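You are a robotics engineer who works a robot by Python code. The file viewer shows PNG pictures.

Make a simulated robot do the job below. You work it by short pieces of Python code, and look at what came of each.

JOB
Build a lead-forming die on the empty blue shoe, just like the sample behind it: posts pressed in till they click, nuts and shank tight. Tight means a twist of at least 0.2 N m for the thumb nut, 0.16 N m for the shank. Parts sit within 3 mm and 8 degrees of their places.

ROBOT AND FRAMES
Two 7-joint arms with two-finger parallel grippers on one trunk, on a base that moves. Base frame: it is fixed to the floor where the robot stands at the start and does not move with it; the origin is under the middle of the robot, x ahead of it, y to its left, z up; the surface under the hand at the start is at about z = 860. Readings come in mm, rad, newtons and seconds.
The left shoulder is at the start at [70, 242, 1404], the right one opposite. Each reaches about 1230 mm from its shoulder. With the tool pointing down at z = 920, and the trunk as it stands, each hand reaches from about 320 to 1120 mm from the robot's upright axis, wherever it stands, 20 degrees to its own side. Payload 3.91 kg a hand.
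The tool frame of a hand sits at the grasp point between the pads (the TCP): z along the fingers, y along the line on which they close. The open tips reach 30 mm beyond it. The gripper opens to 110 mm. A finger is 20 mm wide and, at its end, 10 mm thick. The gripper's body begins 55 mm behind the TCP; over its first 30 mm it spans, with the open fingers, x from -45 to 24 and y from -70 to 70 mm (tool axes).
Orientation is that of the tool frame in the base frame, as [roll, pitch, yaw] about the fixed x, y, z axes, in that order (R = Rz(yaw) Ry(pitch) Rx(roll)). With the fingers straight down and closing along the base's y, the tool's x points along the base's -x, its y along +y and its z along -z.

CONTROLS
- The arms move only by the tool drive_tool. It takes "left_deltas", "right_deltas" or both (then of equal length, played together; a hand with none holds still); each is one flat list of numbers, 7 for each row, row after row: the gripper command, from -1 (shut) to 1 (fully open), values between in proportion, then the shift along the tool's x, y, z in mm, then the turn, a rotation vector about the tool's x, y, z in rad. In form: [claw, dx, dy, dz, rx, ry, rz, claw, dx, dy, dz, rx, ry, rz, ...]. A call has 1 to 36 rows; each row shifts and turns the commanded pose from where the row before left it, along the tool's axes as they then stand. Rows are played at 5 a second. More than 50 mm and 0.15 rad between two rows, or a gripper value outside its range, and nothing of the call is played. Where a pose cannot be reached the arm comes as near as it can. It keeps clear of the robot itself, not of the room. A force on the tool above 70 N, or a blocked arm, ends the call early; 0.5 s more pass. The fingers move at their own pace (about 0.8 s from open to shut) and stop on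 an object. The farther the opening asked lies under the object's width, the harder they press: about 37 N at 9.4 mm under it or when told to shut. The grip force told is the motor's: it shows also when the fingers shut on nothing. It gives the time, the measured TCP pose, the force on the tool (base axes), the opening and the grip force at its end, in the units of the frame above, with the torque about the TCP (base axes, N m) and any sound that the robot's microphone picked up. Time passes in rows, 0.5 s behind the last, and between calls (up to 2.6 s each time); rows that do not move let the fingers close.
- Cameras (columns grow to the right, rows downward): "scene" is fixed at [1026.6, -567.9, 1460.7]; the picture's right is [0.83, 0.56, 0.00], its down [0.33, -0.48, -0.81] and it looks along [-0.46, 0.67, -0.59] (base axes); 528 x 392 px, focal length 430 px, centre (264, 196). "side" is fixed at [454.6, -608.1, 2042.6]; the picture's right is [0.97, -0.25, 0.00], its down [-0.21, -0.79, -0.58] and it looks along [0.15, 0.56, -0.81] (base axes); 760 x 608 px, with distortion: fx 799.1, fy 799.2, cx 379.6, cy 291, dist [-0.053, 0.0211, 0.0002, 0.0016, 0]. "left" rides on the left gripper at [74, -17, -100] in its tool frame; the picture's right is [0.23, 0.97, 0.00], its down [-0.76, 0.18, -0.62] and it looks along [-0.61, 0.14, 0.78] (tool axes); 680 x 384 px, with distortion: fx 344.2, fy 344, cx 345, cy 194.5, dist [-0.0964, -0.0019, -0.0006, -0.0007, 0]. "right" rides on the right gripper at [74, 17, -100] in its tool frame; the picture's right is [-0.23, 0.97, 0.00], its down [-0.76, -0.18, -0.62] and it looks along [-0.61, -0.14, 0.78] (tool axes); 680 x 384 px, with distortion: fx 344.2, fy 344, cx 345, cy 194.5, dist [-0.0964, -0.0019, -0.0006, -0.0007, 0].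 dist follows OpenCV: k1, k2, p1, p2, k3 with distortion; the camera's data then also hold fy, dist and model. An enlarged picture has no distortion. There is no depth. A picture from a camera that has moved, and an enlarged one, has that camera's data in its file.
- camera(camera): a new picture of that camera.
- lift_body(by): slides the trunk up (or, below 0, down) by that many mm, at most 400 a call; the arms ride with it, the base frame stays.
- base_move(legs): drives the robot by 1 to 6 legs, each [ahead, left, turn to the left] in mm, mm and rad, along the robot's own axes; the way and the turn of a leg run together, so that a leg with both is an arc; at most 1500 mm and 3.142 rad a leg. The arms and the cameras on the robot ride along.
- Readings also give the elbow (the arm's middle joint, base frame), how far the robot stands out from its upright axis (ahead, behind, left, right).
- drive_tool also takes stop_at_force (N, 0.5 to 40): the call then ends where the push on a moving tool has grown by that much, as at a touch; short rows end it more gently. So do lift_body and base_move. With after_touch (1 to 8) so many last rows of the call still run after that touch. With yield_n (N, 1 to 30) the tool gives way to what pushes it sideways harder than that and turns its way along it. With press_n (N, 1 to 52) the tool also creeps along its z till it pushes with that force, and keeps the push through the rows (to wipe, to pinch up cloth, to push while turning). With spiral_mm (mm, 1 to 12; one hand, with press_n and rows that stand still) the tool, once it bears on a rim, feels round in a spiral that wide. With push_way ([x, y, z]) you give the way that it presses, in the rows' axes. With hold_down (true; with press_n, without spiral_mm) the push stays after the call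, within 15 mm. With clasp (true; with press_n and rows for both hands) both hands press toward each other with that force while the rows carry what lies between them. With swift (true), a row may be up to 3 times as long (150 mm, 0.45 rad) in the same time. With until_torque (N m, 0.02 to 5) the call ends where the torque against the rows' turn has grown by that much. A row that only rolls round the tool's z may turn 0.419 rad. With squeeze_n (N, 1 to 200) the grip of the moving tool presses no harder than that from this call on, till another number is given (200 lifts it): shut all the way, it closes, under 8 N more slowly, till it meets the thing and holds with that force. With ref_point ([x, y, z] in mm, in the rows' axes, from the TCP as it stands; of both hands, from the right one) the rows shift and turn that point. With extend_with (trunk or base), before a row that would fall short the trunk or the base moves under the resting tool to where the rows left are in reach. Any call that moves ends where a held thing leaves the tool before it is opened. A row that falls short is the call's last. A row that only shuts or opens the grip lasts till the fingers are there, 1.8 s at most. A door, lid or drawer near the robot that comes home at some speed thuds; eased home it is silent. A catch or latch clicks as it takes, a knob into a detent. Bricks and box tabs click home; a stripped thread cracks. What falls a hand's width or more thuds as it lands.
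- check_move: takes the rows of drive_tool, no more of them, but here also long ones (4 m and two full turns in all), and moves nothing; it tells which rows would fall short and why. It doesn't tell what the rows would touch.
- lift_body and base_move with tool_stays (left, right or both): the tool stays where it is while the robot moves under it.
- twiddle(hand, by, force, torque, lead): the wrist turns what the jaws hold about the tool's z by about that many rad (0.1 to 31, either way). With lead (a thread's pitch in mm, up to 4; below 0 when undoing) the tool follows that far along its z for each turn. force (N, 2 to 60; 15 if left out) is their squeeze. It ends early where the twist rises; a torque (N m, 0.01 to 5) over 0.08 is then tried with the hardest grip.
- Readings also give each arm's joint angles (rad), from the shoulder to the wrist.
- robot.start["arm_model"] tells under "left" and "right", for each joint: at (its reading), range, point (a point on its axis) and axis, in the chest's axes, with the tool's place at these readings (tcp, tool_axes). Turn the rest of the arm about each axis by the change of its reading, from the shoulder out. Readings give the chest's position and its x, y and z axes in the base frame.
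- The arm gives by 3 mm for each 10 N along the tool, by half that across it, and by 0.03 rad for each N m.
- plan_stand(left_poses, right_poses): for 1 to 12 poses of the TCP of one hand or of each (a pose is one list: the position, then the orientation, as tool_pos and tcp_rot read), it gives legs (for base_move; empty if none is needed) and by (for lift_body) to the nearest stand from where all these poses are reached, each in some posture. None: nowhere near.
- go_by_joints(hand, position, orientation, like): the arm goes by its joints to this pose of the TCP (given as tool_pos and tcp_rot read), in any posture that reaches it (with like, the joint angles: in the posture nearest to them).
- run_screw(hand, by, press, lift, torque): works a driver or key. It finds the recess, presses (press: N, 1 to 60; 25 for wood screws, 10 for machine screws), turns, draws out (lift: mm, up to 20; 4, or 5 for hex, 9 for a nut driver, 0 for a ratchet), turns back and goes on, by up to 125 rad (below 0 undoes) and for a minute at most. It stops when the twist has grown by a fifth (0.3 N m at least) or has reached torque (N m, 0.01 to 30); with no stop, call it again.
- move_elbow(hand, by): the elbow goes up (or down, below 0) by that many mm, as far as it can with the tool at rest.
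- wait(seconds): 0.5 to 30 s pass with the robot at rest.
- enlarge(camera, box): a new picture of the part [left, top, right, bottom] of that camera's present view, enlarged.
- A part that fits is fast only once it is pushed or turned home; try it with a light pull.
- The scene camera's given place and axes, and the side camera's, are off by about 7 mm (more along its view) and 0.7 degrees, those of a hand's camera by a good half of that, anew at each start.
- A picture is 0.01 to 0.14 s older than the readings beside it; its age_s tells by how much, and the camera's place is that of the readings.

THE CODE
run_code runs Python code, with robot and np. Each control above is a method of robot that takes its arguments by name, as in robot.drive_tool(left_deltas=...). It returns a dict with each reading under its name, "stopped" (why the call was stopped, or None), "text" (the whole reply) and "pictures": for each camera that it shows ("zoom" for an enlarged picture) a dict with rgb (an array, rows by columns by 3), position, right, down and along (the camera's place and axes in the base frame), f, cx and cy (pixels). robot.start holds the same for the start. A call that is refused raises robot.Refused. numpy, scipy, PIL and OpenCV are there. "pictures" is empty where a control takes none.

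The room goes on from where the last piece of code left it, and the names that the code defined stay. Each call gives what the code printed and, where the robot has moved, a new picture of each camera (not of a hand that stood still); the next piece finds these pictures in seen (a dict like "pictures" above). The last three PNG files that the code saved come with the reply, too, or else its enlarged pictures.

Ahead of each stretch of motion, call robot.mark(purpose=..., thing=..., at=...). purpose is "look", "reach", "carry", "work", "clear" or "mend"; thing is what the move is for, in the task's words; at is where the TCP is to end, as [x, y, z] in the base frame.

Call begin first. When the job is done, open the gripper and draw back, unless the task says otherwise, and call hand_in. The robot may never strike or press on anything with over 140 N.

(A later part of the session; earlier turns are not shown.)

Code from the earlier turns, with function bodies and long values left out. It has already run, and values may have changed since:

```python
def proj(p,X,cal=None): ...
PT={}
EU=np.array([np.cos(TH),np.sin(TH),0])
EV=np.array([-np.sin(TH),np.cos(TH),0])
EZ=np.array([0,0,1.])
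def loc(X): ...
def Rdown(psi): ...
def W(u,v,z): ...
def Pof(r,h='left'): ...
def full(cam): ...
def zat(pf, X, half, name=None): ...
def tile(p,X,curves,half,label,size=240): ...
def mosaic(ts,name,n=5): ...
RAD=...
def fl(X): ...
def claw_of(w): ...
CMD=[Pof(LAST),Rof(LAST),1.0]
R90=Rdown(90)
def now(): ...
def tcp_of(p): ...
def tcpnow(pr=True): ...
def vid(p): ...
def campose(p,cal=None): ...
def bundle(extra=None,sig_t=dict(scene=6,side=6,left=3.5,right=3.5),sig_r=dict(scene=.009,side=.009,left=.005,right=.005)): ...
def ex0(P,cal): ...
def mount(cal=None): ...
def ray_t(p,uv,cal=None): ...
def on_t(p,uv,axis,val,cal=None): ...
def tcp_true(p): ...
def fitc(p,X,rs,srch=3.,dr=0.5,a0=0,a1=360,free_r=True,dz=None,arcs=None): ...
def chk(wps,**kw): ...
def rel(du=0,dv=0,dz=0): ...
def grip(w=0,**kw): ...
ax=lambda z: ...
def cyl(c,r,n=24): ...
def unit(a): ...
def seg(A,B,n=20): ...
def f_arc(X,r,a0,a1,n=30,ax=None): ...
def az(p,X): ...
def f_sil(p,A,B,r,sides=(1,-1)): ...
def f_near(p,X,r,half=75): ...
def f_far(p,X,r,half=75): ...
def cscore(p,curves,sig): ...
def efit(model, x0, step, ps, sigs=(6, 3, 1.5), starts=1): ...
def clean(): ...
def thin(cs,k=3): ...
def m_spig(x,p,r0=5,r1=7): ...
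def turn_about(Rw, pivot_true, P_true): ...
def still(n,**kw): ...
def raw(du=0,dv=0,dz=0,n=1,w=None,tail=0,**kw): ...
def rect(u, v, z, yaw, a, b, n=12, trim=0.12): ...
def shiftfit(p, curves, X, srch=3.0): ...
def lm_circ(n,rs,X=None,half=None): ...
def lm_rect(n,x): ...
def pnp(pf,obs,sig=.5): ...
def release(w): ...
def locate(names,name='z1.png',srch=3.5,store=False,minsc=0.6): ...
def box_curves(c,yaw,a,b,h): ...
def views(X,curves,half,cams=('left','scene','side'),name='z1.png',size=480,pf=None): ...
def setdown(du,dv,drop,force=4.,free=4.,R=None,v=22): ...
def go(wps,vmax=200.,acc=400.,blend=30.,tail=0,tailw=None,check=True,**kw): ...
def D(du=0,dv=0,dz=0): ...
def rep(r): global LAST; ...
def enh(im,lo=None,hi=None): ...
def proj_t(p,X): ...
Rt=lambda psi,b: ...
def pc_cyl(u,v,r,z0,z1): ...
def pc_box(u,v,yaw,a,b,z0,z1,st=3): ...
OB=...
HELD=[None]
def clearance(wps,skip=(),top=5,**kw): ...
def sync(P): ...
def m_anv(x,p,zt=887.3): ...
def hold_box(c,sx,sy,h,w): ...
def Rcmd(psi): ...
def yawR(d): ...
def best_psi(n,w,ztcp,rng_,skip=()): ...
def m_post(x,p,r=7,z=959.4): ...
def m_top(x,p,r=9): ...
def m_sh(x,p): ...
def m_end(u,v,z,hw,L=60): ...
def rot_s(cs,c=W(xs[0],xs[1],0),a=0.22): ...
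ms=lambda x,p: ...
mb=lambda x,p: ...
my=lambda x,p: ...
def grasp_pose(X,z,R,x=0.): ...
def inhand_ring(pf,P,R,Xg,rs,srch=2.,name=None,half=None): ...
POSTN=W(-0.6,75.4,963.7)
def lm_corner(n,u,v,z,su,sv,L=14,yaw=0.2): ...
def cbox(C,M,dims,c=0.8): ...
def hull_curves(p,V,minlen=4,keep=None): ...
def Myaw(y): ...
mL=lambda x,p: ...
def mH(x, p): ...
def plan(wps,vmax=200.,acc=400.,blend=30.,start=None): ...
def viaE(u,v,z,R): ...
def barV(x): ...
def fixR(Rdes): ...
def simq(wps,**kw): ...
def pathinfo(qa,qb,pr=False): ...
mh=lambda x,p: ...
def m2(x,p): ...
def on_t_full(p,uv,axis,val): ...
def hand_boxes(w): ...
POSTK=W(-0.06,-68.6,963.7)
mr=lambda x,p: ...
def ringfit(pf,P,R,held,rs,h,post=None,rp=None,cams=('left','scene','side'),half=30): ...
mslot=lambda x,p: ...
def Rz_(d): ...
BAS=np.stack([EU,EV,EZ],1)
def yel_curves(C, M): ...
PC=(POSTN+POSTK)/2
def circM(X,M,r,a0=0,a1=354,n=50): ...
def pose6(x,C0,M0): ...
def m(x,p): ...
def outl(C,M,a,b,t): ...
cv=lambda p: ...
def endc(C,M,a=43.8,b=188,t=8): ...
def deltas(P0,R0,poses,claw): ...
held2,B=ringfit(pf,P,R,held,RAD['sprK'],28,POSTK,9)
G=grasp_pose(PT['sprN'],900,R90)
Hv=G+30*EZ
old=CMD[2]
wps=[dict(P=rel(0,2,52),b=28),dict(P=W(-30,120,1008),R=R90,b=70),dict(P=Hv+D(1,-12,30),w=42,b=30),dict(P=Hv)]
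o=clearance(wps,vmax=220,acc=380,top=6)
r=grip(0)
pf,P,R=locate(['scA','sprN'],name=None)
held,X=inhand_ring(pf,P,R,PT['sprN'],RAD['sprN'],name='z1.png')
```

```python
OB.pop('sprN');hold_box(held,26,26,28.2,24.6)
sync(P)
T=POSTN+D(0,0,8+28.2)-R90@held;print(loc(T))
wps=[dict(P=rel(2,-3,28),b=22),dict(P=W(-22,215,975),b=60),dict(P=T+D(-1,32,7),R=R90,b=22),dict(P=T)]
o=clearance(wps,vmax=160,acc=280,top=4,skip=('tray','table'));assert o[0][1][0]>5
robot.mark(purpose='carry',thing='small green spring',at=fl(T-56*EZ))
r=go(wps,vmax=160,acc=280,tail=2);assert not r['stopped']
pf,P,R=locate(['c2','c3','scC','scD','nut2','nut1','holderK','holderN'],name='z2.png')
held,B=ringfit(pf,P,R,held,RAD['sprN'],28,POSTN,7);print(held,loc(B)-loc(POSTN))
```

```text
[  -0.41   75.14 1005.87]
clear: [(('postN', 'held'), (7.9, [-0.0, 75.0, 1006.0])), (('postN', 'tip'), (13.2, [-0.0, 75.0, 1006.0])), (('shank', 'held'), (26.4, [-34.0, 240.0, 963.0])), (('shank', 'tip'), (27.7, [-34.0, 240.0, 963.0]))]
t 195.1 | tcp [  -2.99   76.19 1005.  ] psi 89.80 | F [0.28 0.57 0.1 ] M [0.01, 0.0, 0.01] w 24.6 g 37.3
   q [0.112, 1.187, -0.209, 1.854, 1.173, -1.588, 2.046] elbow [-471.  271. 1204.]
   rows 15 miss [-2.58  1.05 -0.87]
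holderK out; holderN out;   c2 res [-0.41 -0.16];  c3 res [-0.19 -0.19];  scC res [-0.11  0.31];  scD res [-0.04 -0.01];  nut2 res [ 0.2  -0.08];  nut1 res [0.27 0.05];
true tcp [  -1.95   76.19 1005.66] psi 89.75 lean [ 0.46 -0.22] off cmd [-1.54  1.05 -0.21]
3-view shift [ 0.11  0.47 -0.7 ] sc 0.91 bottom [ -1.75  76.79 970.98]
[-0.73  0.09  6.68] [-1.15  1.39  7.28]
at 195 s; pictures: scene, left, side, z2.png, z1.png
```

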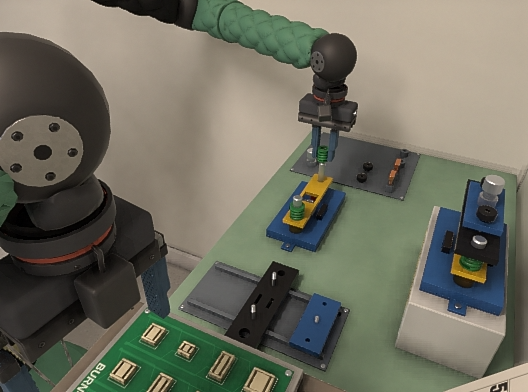

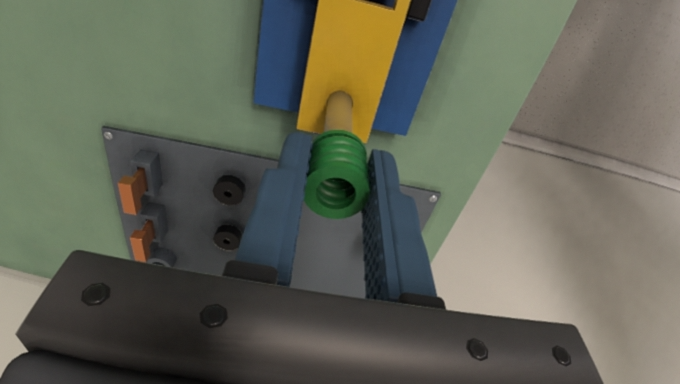

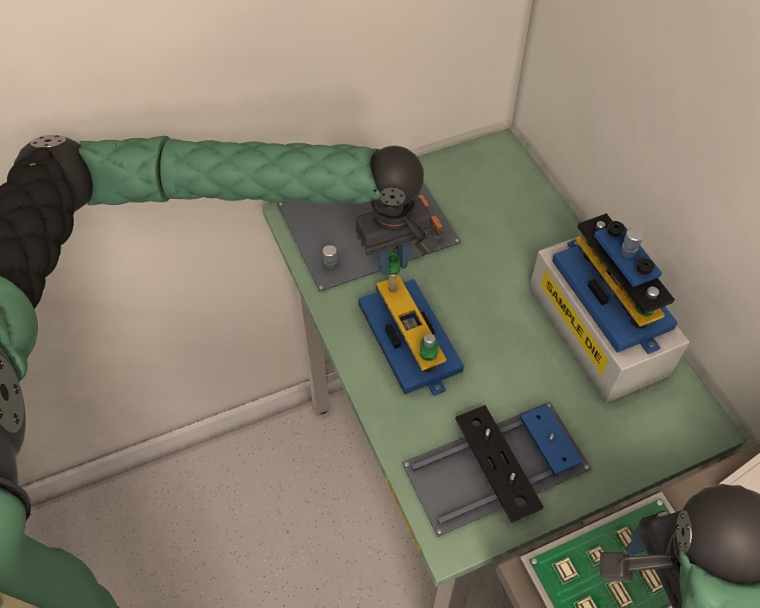

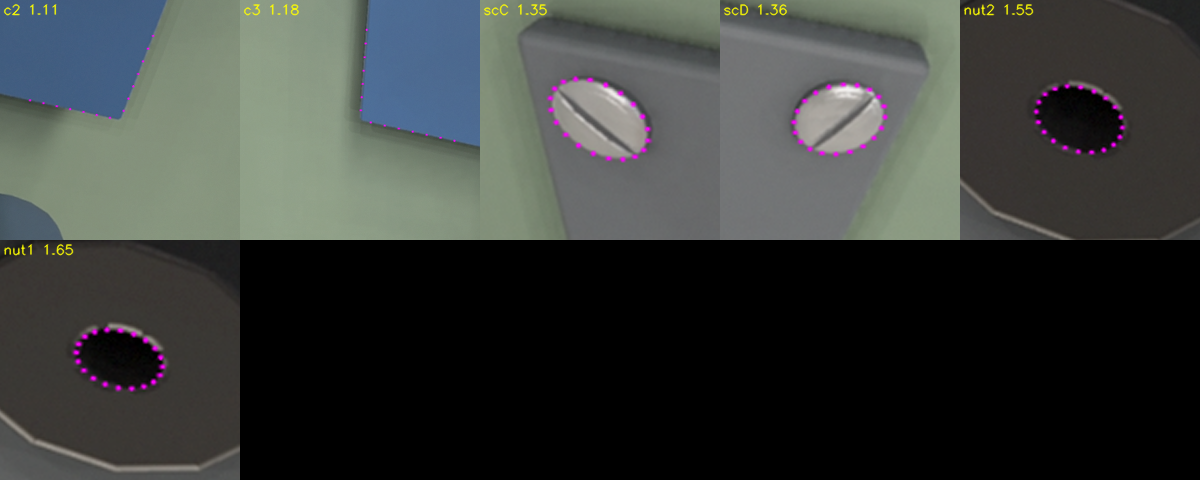

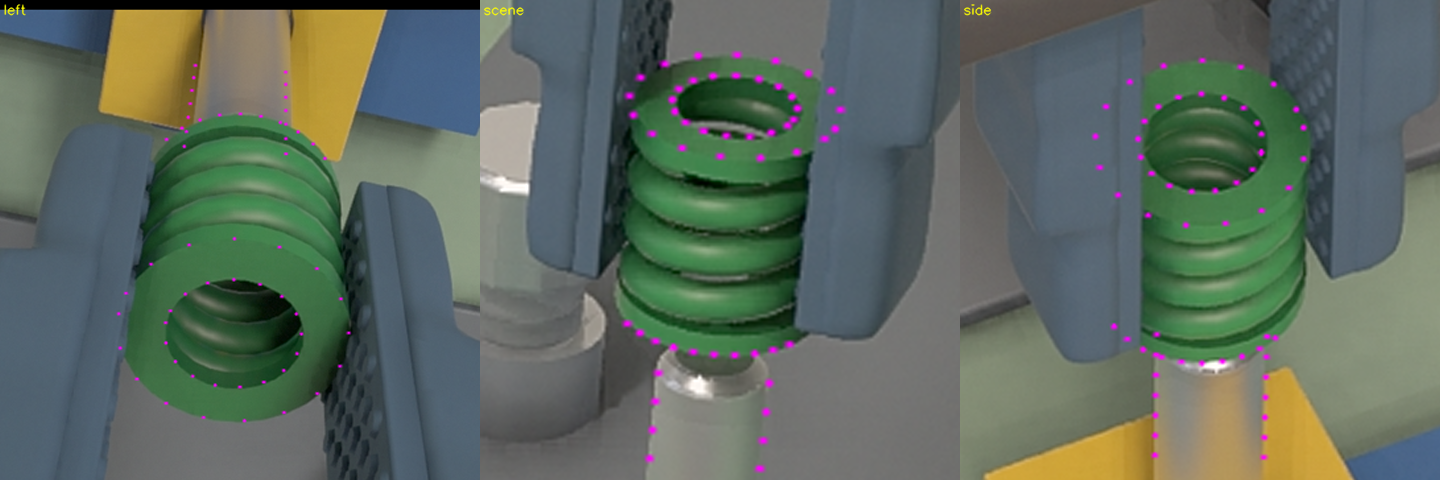

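```python
z0=Pof(LAST)[2]
r=setdown(.7,-1.15,59,force=5,free=4,v=25)
print('travel',z0-Pof(r)[2])
pf,P,R=locate(['c2','c3','scC','scD','nut2','postNt'],name=None)
held2,B=ringfit(pf,P,R,held,RAD['sprN'],28,POSTN,7);print(held2,loc(B))
```

```text
t 198.5 | tcp [ -1.52  73.05 947.9 ] psi 89.91 | F [ 0.58 -0.18  0.7 ] M [0.0, -0.05, -0.01] w 24.6 g 37.5
   q [0.096, 1.136, -0.248, 1.806, 1.112, -1.536, 2.025] elbow [-473.  259. 1175.]
   >> ["stopped in row 13 (left hand): the force on the tool changed by as much as was asked; the commanded pose now lies on the row's line, as far along as the tool got"]
   rows 13 miss [-1.81 -0.94 -0.  ]
travel 57.10000000000002
  c2 res [-0.12 -0.24];  c3 res [ 0.07 -0.32];  scC res [-0.03  0.15];  scD res [-0.02  0.06];  nut2 res [ 0.46 -0.04];  postNt res [-0.36 -0.  ];
true tcp [ -0.84  73.91 950.42] psi 89.82 lean [ 0.27 -0.1 ] off cmd [-1.13 -0.08  2.52]
3-view shift [-0.22 -0.06  0.18] sc 0.81 bottom [ -0.98  74.53 915.92]
[-0.68  0.31  6.49] [ -0.98  74.53 915.92]
at 199 s; pictures: scene, left, side, z1.png
```

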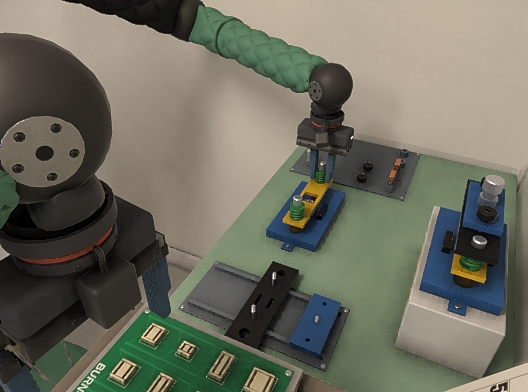

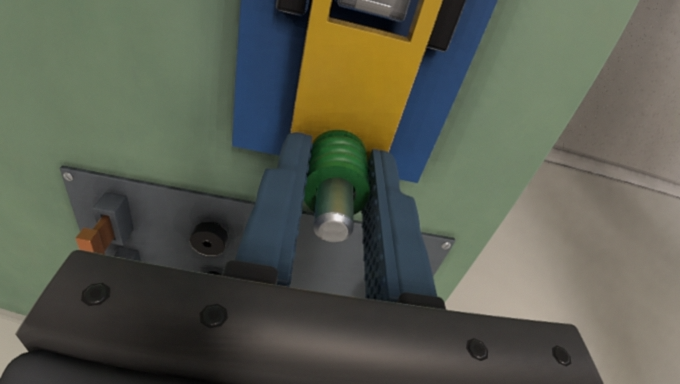

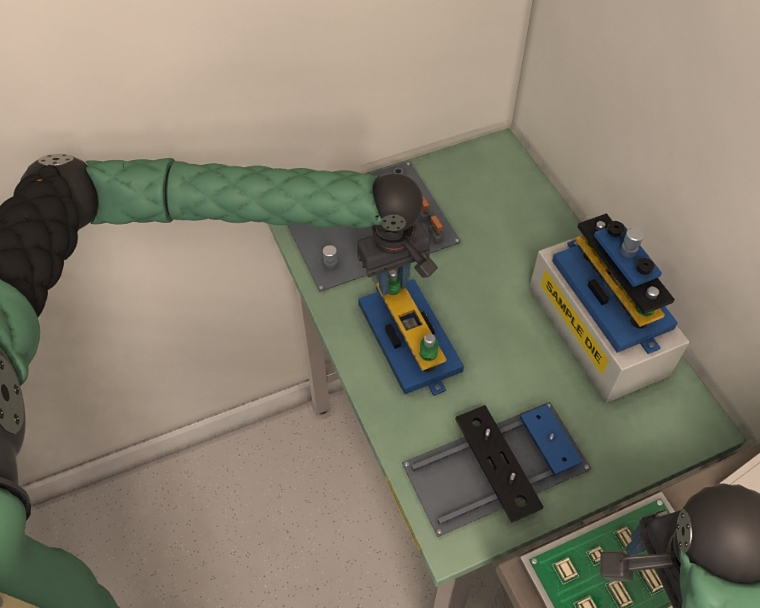

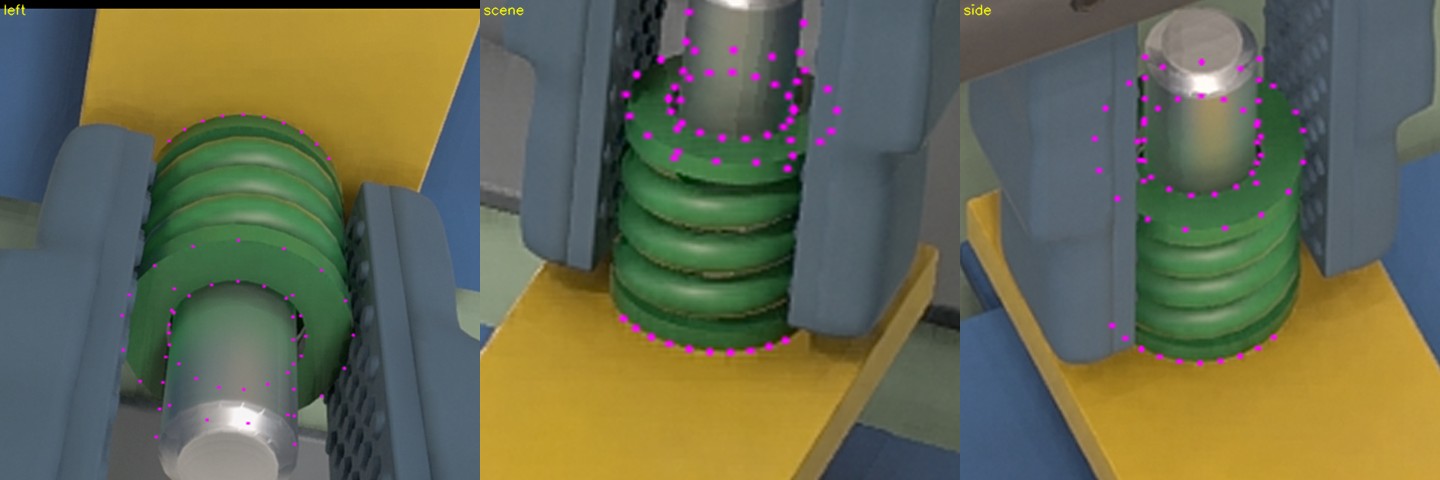

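```python
st=[np.array([671.83,-176.43,899.3]),R90,-1.0]
Ty=W(-0.04,4.87,995.39)
wy=[dict(P=st[0]+45*EZ,b=30),dict(P=W(-48,-190,1005),b=70),dict(P=Ty+D(0,-25,8),b=20),dict(P=Ty)]
po,cl=plan(wy,150,250,30,start=st);print([repr(float(c)) for c in cl])
for k in ['blk','top','studs','rack','rails']:
    L=np.array([loc(x) for x in OB[k]]);print(k,L.min(0),L.max(0))
```

```text
['-1.0', '-1.0', '-1.0', '-1.0', '-1.0', '-1.0', '-1.0', '-1.0', '-1.0', '-1.0', '-1.0', '-1.0', '-1.0', '-1.0', '-1.0']
blk [  -1.33 -364.99  875.  ] [  52.33 -177.81  885.4 ]
top [  95.81 -326.24  875.  ] [ 145.19 -216.06  885.4 ]
studs [  22. -314.  885.] [ 123.5 -228.   916. ]
rack [-110.5 -338.   862. ] [ 161.5 -206.   866. ]
rails [-102.5 -318.   866. ] [ 152.5 -226.   875. ]
at 199 s; pictures: none, as the robot has not moved
```

```python
OB['sprNP']=pc_cyl(-.6,75.4,13,916,944);HELD[0]=None
BC=(PT['bN']+PT['bK'])/2;print(loc(BC))
RB=Rdown(90.17)
G=grasp_pose(BC,898.8,RB,x=0.0);print(loc(G))
Hv=G+26*EZ
sync(P-1*EZ)
old=CMD[2];CMD[2]=claw_of(40)
wps=[dict(P=rel(0,-2,53),b=28),dict(P=W(10,-90,1008),R=RB,w=68,b=70),dict(P=Hv+D(0,14,34),b=30),dict(P=Hv)]
o=clearance(wps,vmax=220,acc=380,top=6);CMD[2]=old
assert o[0][1][0]>4
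simq(wps)
robot.mark(purpose='clear',thing='small green spring',at=fl(rel(0,-2,53)))
release(40)
robot.mark(purpose='reach',thing='black plate',at=fl(G))
r=go(wps,vmax=220,acc=380,tail=1);assert not r['stopped']
pf,P,R=locate(['bN','bK','tN','tK','c1','c4'])
```

```text
[  25.2  -271.39  885.41]
[  25.57 -271.39  898.8 ]
clear: [(('sprNP', 'tip'), (6.8, [-1.0, 73.0, 971.0])), (('yelP', 'tip'), (8.1, [-1.0, 74.0, 954.0])), (('sprNP', 'finger'), (10.3, [-1.0, 74.0, 954.0])), (('blk', 'tip'), (12.0, [26.0, -271.0, 925.0])), (('postN', 'tip'), (12.7, [-1.0, 74.0, 954.0])), (('postN', 'finger'), (12.7, [-1.0, 74.0, 954.0]))]
3 [ 0.21  1.1  -0.28  1.87  1.12 -1.66  2.1 ] 0.0 [-445.  252. 1164.]
7 [ 0.39  0.88 -0.45  1.93  0.98 -1.81  2.29] 0.0 [-377.  170. 1086.]
11 [ 0.47  0.67 -0.6   1.87  0.83 -1.84  2.39] 0.0 [-330.   76. 1028.]
13 [ 0.46  0.65 -0.62  1.84  0.81 -1.81  2.39] 0.0 [-331.   67. 1020.]
t 199.1 | tcp [ -0.25  74.89 948.5 ] psi 89.91 | F [0.92 0.07 0.3 ] M [-0.02, 0.02, 0.0] w 40.4 g 0.1
   q [0.099, 1.134, -0.25, 1.805, 1.112, -1.538, 2.023] elbow [-475.  260. 1177.]
t 202.9 | tcp [  26.05 -271.17  922.8 ] psi 89.80 | F [-0.35 -0.35 -0.9 ] M [0.01, 0.01, -0.03] w 67.1 g 0.1
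   q [0.449, 0.663, -0.618, 1.866, 0.799, -1.805, 2.388] elbow [-340.   67. 1025.]
   rows 15 miss [ 0.49  0.22 -2.  ]
bK out; c1 out; c4 out;   bN res [-0.1   0.03];  tN res [ 0.06 -0.47];  tK res [0.01 0.11];
true tcp [  26.68 -270.74  922.66] psi 89.79 lean [0.27 0.14] off cmd [ 1.11  0.66 -2.14]
at 203 s; pictures: scene, left, side, z1.png
```

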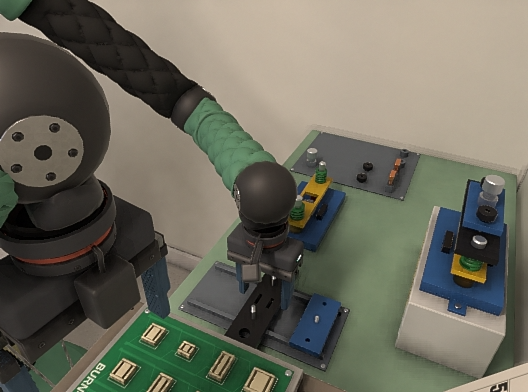

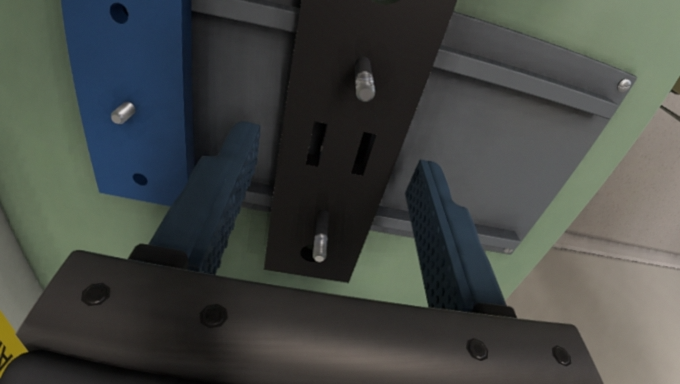

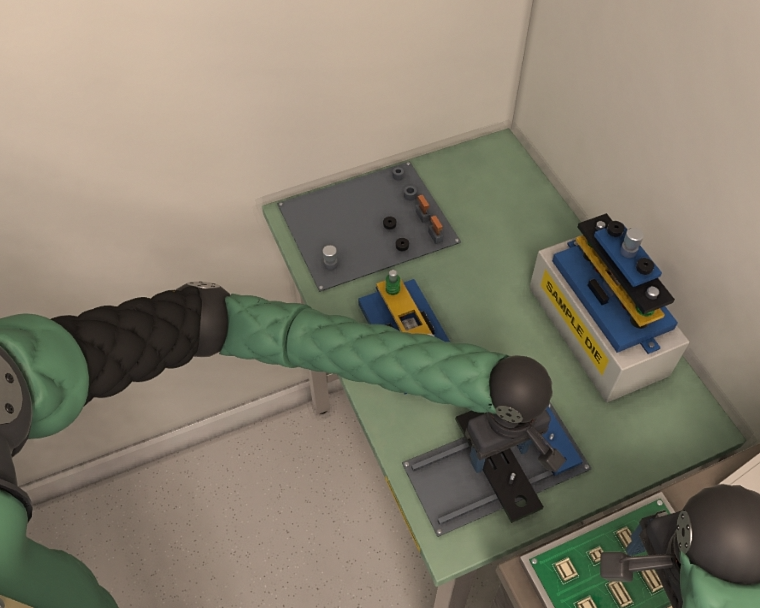

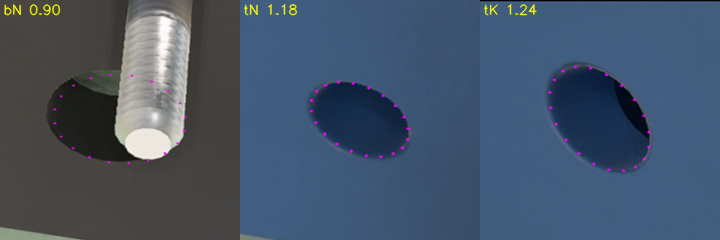

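```python
SK=W(25.32,-311.4,915.4);SN=W(25.08,-231.4,915.4);SC=W(120.2,-271.2,895.4)
p1=zat(pf,SK-10*EZ,14);p2=zat(pf,SN-10*EZ,14);p3=zat(pf,SC-5*EZ,10)
def ticks(p,S,n,r=3): 
    a,d=az(p,S);e=r*(np.cos(np.radians(a))*EU+np.sin(np.radians(a))*EV)
    return [np.array([S+e-k*EZ for k in range(0,n)])]
mosaic([tile(p1,SK-10*EZ,ticks(p1,SK,22)+[f_arc(SK,2.2,0,340,12)],12,'',520),tile(p2,SN-10*EZ,ticks(p2,SN,22)+[f_arc(SN,2.2,0,340,12)],12,'',520),tile(p3,SC-5*EZ,ticks(p3,SC,11)+[f_arc(SC,2.2,0,340,12)],9,'',520)],'z1.png')
# intensity along the stud
from scipy.ndimage import map_coordinates
for p,S,n in((p2,SN,14),(p1,SK,14),(p3,SC,9)):
    a,d=az(p,S);g=np.asarray(p['rgb']).astype(float).mean(2);zs=np.arange(1.5,n,.04);acc=0
    for da in (-50,-35,-20,0,20,35,50):
        e=3*(np.cos(np.radians(a+da))*EU+np.sin(np.radians(a+da))*EV)
        q=proj(p,np.array([S+e-k*EZ for k in zs]));I=map_coordinates(g,[q[:,1],q[:,0]],order=1);I=I-np.polyval(np.polyfit(zs,I,4),zs)
        per=np.arange(.5,2.5,.02);acc=acc+np.array([abs((I*np.exp(2j*np.pi*zs/t)).sum()) for t in per])
    print('pitch',per[acc.argmax()])
```

```text
pitch 1.0000000000000004
pitch 2.4800000000000018
pitch 1.0000000000000004
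at 203 s; pictures: z1.png
```

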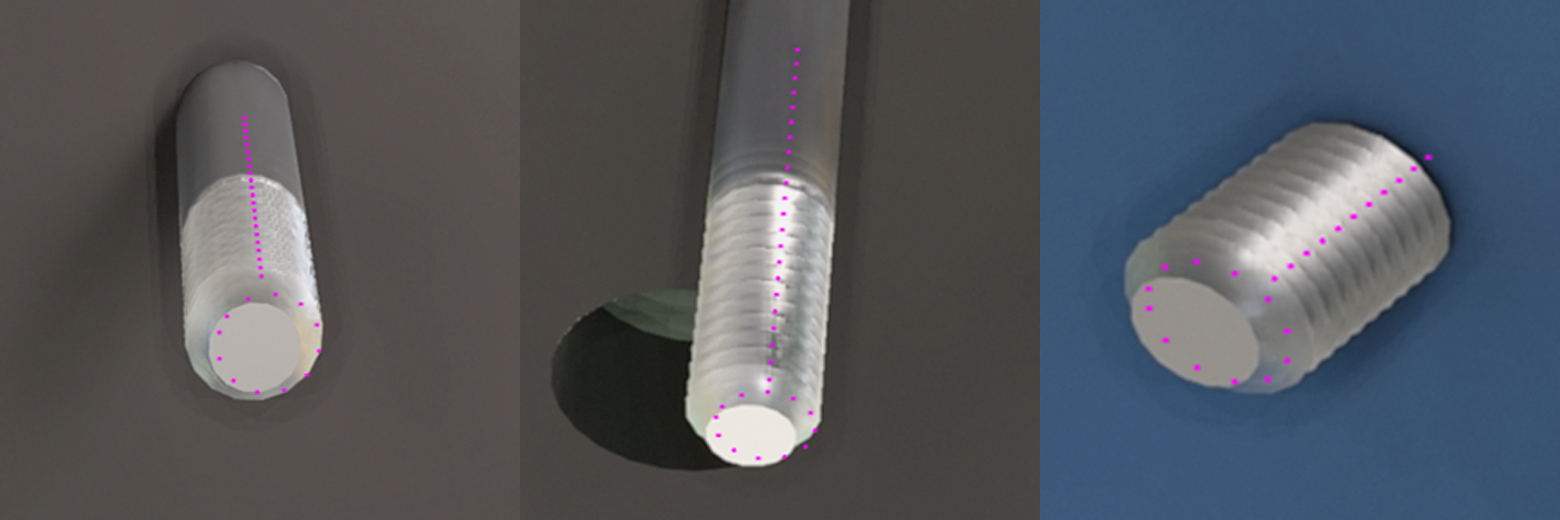

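```python
sync(P+0.5*EZ)
r=go([dict(P=G+D(.2,0,0),R=yawR(.15))],vmax=80,acc=300);assert not r['stopped']
r=grip(0)
pf,P,R=locate(['tN','tK'],name=None)
def blk_curves(C,M):
    e1,e2,e3=M.T
    def rc(X,a,b):
        K=[X+e1*a/2*i+e2*b/2*j for i,j in((-1,-1),(1,-1),(1,1),(-1,1))]
        return [seg(K[i]+(K[(i+1)%4]-K[i])*.1,K[(i+1)%4]+(K[i]-K[(i+1)%4])*.1,20 if i%2 else 10) for i in range(4)]
    return dict(slots=rc(C+11*e1,5.83,22.83)+rc(C-11*e1,5.83,22.83),N=[circM(C+72*e2,M,7.35,180,360,25)],K=[circM(C-72*e2,M,9.35)],Kn=[circM(C-72*e2,M,9.35,20,160,25)],
       sK=[circM(C-40*e2+30*e3,M,2,n=24)],sN=[circM(C+40*e2+30*e3,M,2,n=24)],
       edge=[seg(C+s*27*e1-30*e2,C+s*27*e1-62*e2,25) for s in(1,-1)])
def blkfit(pf,C0,M0,free=(0,1,2,3,4,5),starts=2,sigs=(8,4,2,1.3)):
    Xs=[(C0,24,['slots']),(C0+72*EV,14,['N']),(C0-52*EV,28,['Kn','edge']),(C0-40*EV+30*EZ,8,['sK'])];ps=[]
    for X,h,k in Xs:
        p=zat(pf,X,h);p['part']=k;ps.append(p)
    def xx(y):
        x=np.zeros(6);x[list(free)]=y;return x
    def m(y,p):
        c=blk_curves(*pose6(xx(y),C0,M0));return sum([c[k] for k in p['part']],[])
    y,sc=efit(m,[0]*len(free),np.array([.5,.5,.5,.6,.5,.3])[list(free)],ps,sigs=sigs,starts=starts);print(xx(y),sc)
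    mosaic([tile(p,X,thin(m(y,p)),h,'',400) for p,(X,h,k) in zip(ps,Xs)],'z1.png');clean()
    return pose6(xx(y),C0,M0)
C,M=blkfit(pf,BC,Rz_(.17)@BAS,free=(0,1,2,5))
BH=(R.T@(C-P),R.T@M);print(BH,loc(C))
```

```text
t 203.9 | tcp [  25.42 -273.5   898.3 ] psi 90.31 | F [0.61 0.01 1.4 ] M [0.0, -0.04, 0.01] w 67.1 g 0.1
   q [0.429, 0.654, -0.625, 1.84, 0.775, -1.772, 2.382] elbow [-345.   65. 1019.]
   rows 3 miss [-0.35 -2.11 -0.5 ]
t 204.9 | tcp [  25.77 -273.15  898.5 ] psi 90.31 | F [-2.19  0.92  0.6 ] M [0.36, -0.03, 0.12] w 53.8 g 37.4
   q [0.429, 0.654, -0.623, 1.84, 0.778, -1.772, 2.381] elbow [-345.   65. 1019.]
  tN res [0.01 0.01];  tK res [-0.01 -0.01];
true tcp [  25.52 -271.89  899.43] psi 90.28 lean [0.14 0.01] off cmd [-0.24 -0.5   0.63]
[-0.05  0.65 -0.09  0.    0.   -0.05] 0.8554057338662121
(array([-1.15,  0.41, 14.11]), array([[ 0., -1., -0.],
       [-1., -0., -0.],
       [ 0.,  0., -1.]])) [  25.14 -270.74  885.32]
at 205 s; pictures: scene, left, side, z1.png
```

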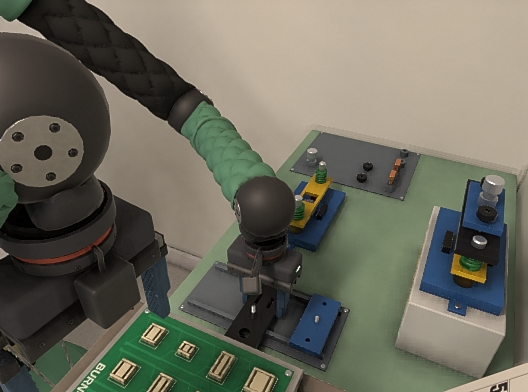

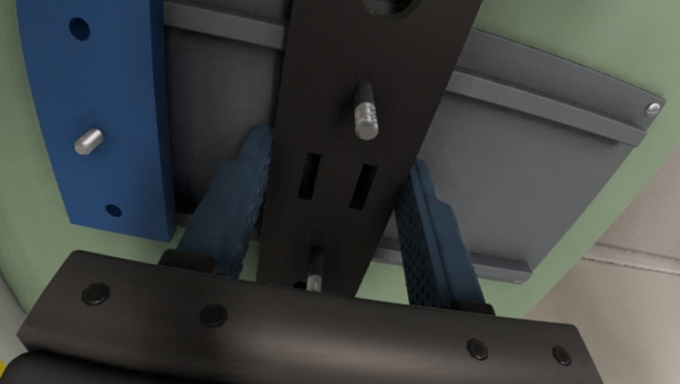

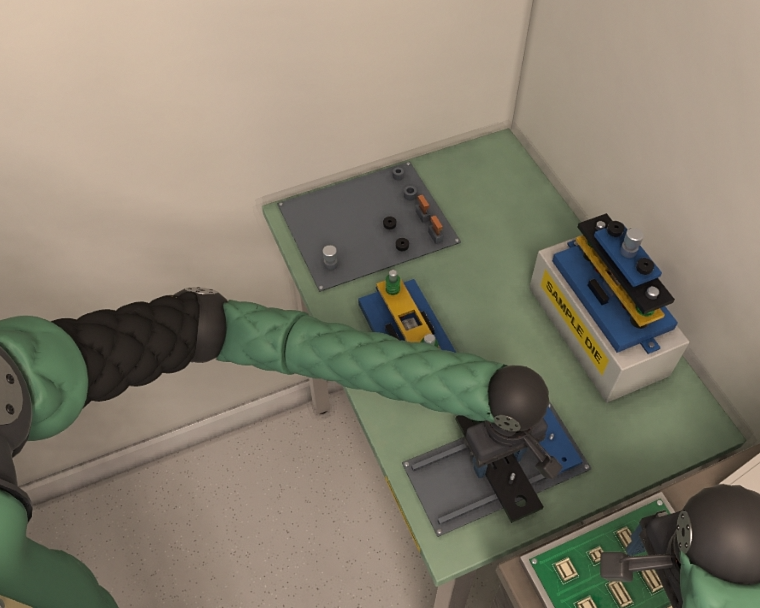

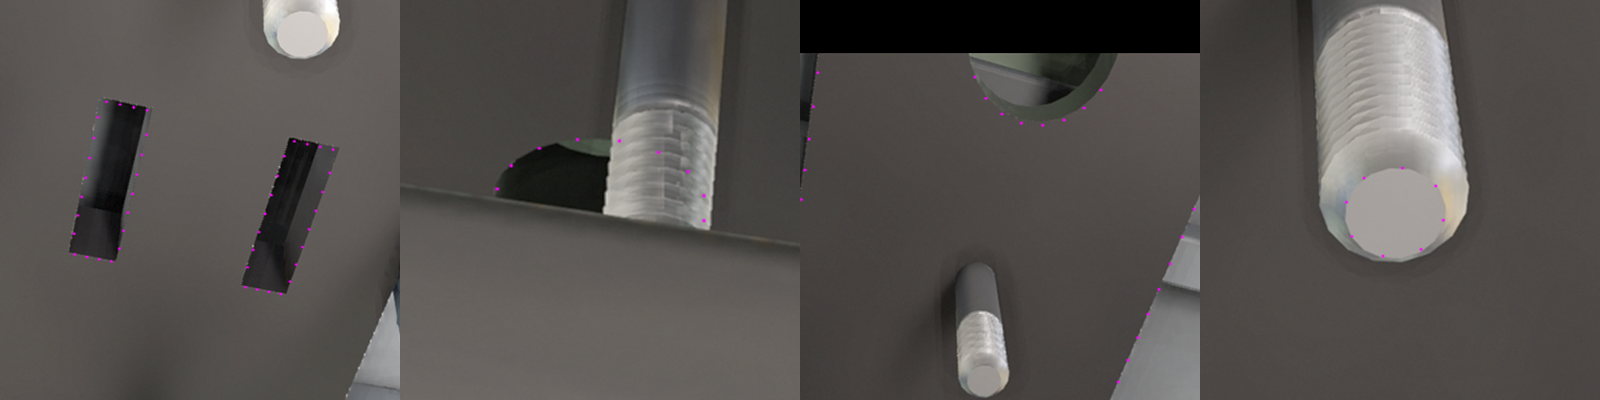

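```python
OB.pop('blk');OB['studs']=pc_cyl(120.2,-271.2,3,885,895.4)
h=BH[0];HELD[0]=((h[0]-94,h[1]-27,h[2]),(h[0]+94,h[1]+27,h[2]+10),53.8)
sync(P-.5*EZ)
Rg=CMD[1]
T=PC+D(-.1,0,0)-Rg@h;T[2]=963.7+9+h[2]+10;print(loc(T))
wps=[dict(P=rel(0,0,55),b=35),dict(P=W(18,-215,1010),b=50),dict(P=T+D(1,-25,9),b=20),dict(P=T)]
o=clearance(wps,vmax=140,acc=220,skip=('rails','rack','table'),top=6);assert o[0][1][0]>5
robot.mark(purpose='carry',thing='black plate',at=fl(T-29*EZ))
r=go(wps,vmax=140,acc=220,tail=2);assert not r['stopped']
pf,P,R=locate(['scC','scD','c2','c3'],name='z2.png')
C,M=blkfit(pf,P+R@BH[0],R@BH[1])
print('holes',loc(C+72*M[:,1]),loc(C-72*M[:,1]),'inhand',R.T@(C-P))
```

```text
[ -0.01   2.25 996.81]
clear: [(('postK', 'held'), (8.9, [-0.0, 2.0, 997.0])), (('postN', 'held'), (8.9, [-0.0, 2.0, 997.0])), (('postK', 'tip'), (17.9, [6.0, -78.0, 1007.0])), (('sprKP', 'held'), (28.7, [-0.0, 2.0, 997.0])), (('sprNP', 'held'), (28.7, [-0.0, 2.0, 997.0])), (('top', 'finger'), (33.4, [26.0, -272.0, 905.0]))]
t 208.7 | tcp [ -0.24   3.27 996.2 ] psi 90.31 | F [-0.35 -0.35 -7.8 ] M [-0.02, -0.03, 0.01] w 53.7 g 36.7
   q [0.298, 1.189, -0.459, 1.918, 1.176, -1.564, 2.201] elbow [-435.  263. 1212.]
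   rows 18 miss [-0.23  1.02 -0.61]
scD weak; c2 weak; c3 weak;   scC res [-0. -0.];
true tcp [ -0.05   1.49 998.82] psi 90.08 lean [ 0.08 -0.06] off cmd [-0.03 -0.76  2.01]
[ 0.07 -0.57  0.58 -0.35 -0.42  0.36] 1.0053296967486458
holes [ -0.72  74.07 984.76] [ -0.02 -69.94 985.81] inhand [-0.59  0.34 13.53]
at 209 s; pictures: scene, left, side, z2.png, z1.png
```

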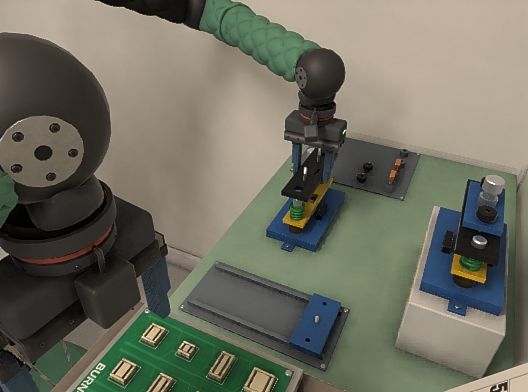

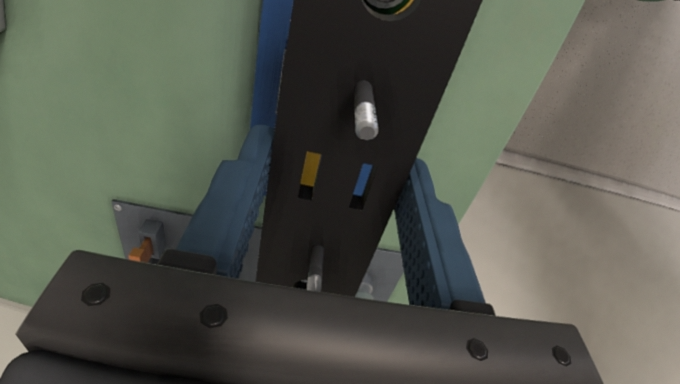

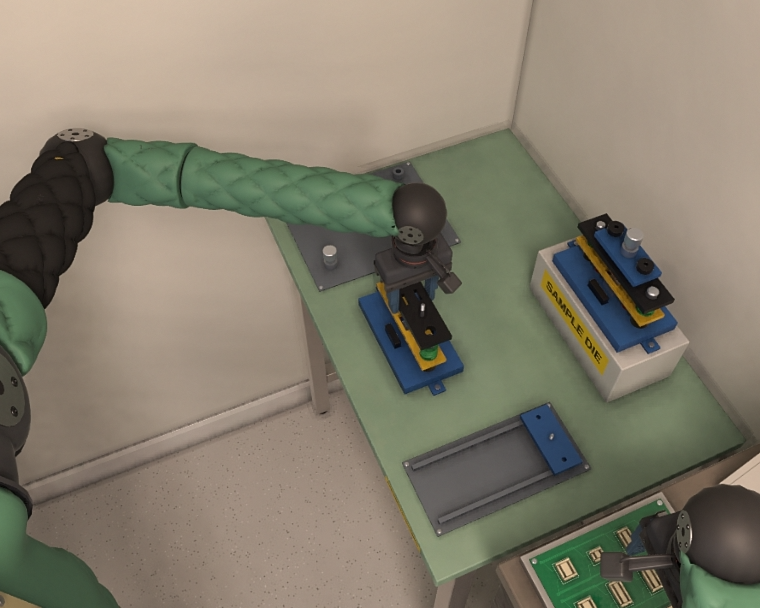

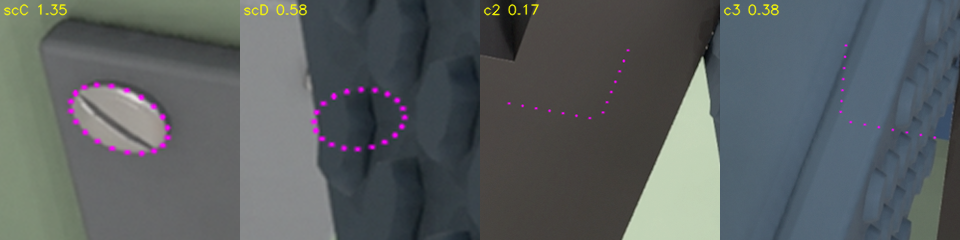

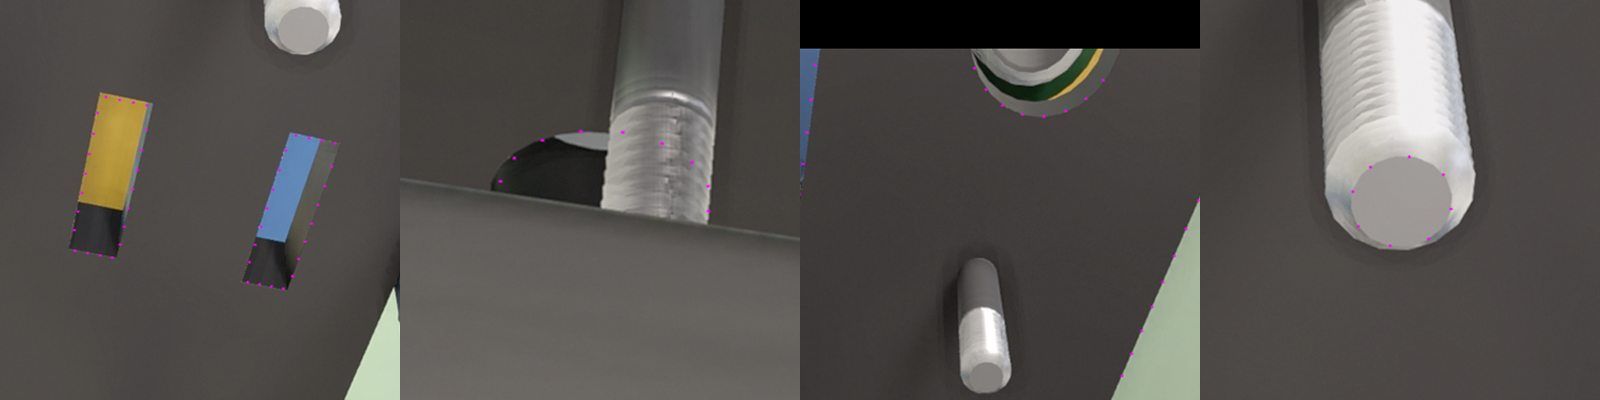

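```python
def plate_sil(p,C,M,a,b,t,v0=None,v1=None):
    # silhouette edges of the plate as seen from p
    e1,e2,e3=M.T;cam=campose(p)[0];su=np.sign((cam-C)@e1);K=lambda i,v,z:C+e1*a/2*i+e2*v-e3*z
    return dict(end=[seg(K(-.9,-b/2,t),K(.9,-b/2,t),20)],near=[seg(K(su,-b/2+2,t),K(su,-b/2+55,t),25)],far=[seg(K(-su,-b/2+2,0),K(-su,-b/2+55,0),25)],
        endN=[seg(K(-.9,b/2,0),K(.9,b/2,0),20)],nearN=[seg(K(su,b/2-2,t),K(su,b/2-45,t),25)],farN=[seg(K(-su,b/2-2,0),K(-su,b/2-45,0),25)])
C0,M0=C,M
fs={c:full(c) for c in('scene','side')}
ps=[zat(fs[c],C0-60*EV,50) for c in fs]+[zat(fs[c],C0+62*EV,50) for c in fs]
for p,k in zip(ps,(['end','near','far','K','sK'],['end','near','far','K','sK'],['nearN'],['nearN'])): p['part']=k
def m(x,p):
    Cx,Mx=pose6([x[0],x[1],x[2],0,0,x[3]],C0,M0);c=plate_sil(p,Cx,Mx,54,188,10);c.update(blk_curves(Cx,Mx));return sum([c[k] for k in p['part']],[])
x,sc=efit(m,[0,1.5,-2,0],[.7,.7,.7,.3],ps[:2],sigs=(5,2.5,1.3),starts=4);print(x,sc)
C,M=pose6([x[0],x[1],x[2],0,0,x[3]],C0,M0);print('holes',loc(C+72*M[:,1]),loc(C-72*M[:,1]))
def allc(p):
    c=plate_sil(p,C,M,54,188,10);b=blk_curves(C,M);return thin(sum(c.values(),[])+b['K']+b['sK']+b['sN']+[circM(C+72*M[:,1],M,7.35)])
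mosaic([tile(p,C0+s*EV,allc(p),46,'',560) for p,s in zip(ps,(-60,-60,62,62))],'z1.png',n=2);clean()
```

```text
[ 0.11  1.07 -1.45 -0.2 ] 1.1999125826057115
holes [ -0.35  75.14 983.32] [ -0.16 -68.86 984.36]
at 209 s; pictures: z1.png
```

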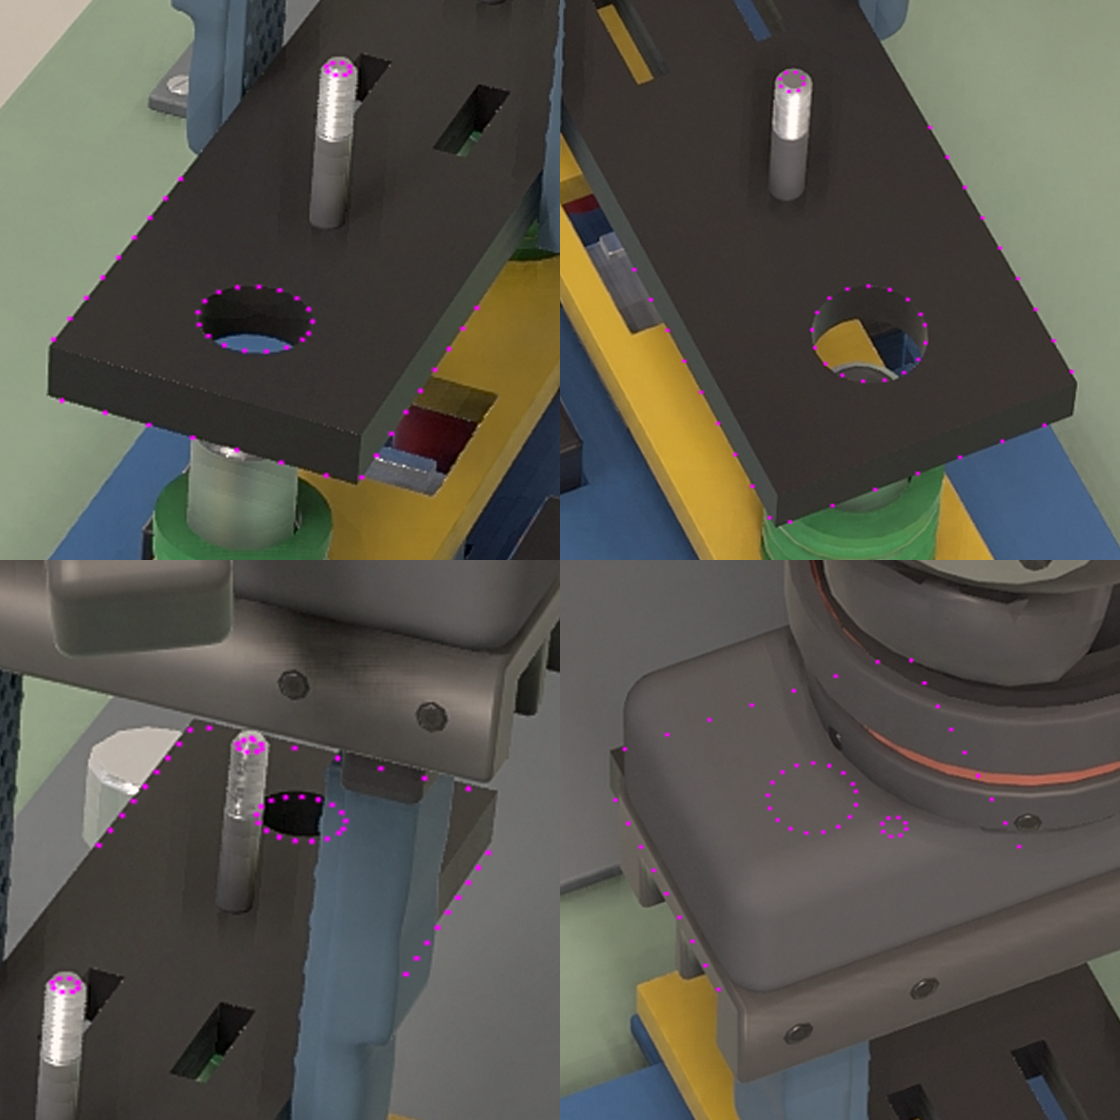

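```python
z0=Pof(LAST)[2]
r=setdown(-.15,.25,34,force=7,free=5,R=yawR(.08),v=20)
print('travel',z0-Pof(r)[2])
C0=W(-.4,3.4,954);M0=Rz_(.2)@BAS
fs={c:full(c) for c in('scene','side')}
ps=[zat(fs[c],C0-60*EV,50) for c in fs]+[zat(fs['scene'],C0+62*EV,50)]
for p,k in zip(ps,(['end','near','far','sK'],['end','near','far','sK'],['nearN','sN','farN'])): p['part']=k
def m(x,p):
    Cx,Mx=pose6([x[0],x[1],x[2],x[4],0,x[3]],C0,M0);c=plate_sil(p,Cx,Mx,54,188,10);c.update(blk_curves(Cx,Mx));return sum([c[k] for k in p['part']],[])
x,sc=efit(m,[0,0,0,0,0],[.5,.5,1,.2,.3],ps,sigs=(5,2.5,1.3),starts=4);print(x,sc)
C,M=pose6([x[0],x[1],x[2],x[4],0,x[3]],C0,M0);print('holes',loc(C+72*M[:,1]),loc(C-72*M[:,1]))
mosaic([tile(p,C0+s*EV,allc(p),46,'',520) for p,s in zip(ps,(-60,-60,62))],'z1.png',n=3);clean()
```

```text
t 211.3 | tcp [ -1.23   2.71 966.  ] psi 90.31 | F [ 0.07 -0.21 -5.6 ] M [0.13, 0.02, -0.01] w 53.7 g 37.1
   q [0.278, 1.168, -0.475, 1.89, 1.143, -1.529, 2.189] elbow [-437.  261. 1198.]
   >> ["stopped in row 9 (left hand): the force on the tool changed by as much as was asked; the commanded pose now lies on the row's line, as far along as the tool got"]
   rows 9 miss [-1.07  0.21 -0.  ]
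travel 30.200000000000045
[-0.34  0.49 -1.28  0.29 -0.72] 1.1938595040709084
holes [ -1.36  75.88 951.81] [ -0.12 -68.1  953.63]
at 211 s; pictures: scene, left, side, z1.png
```

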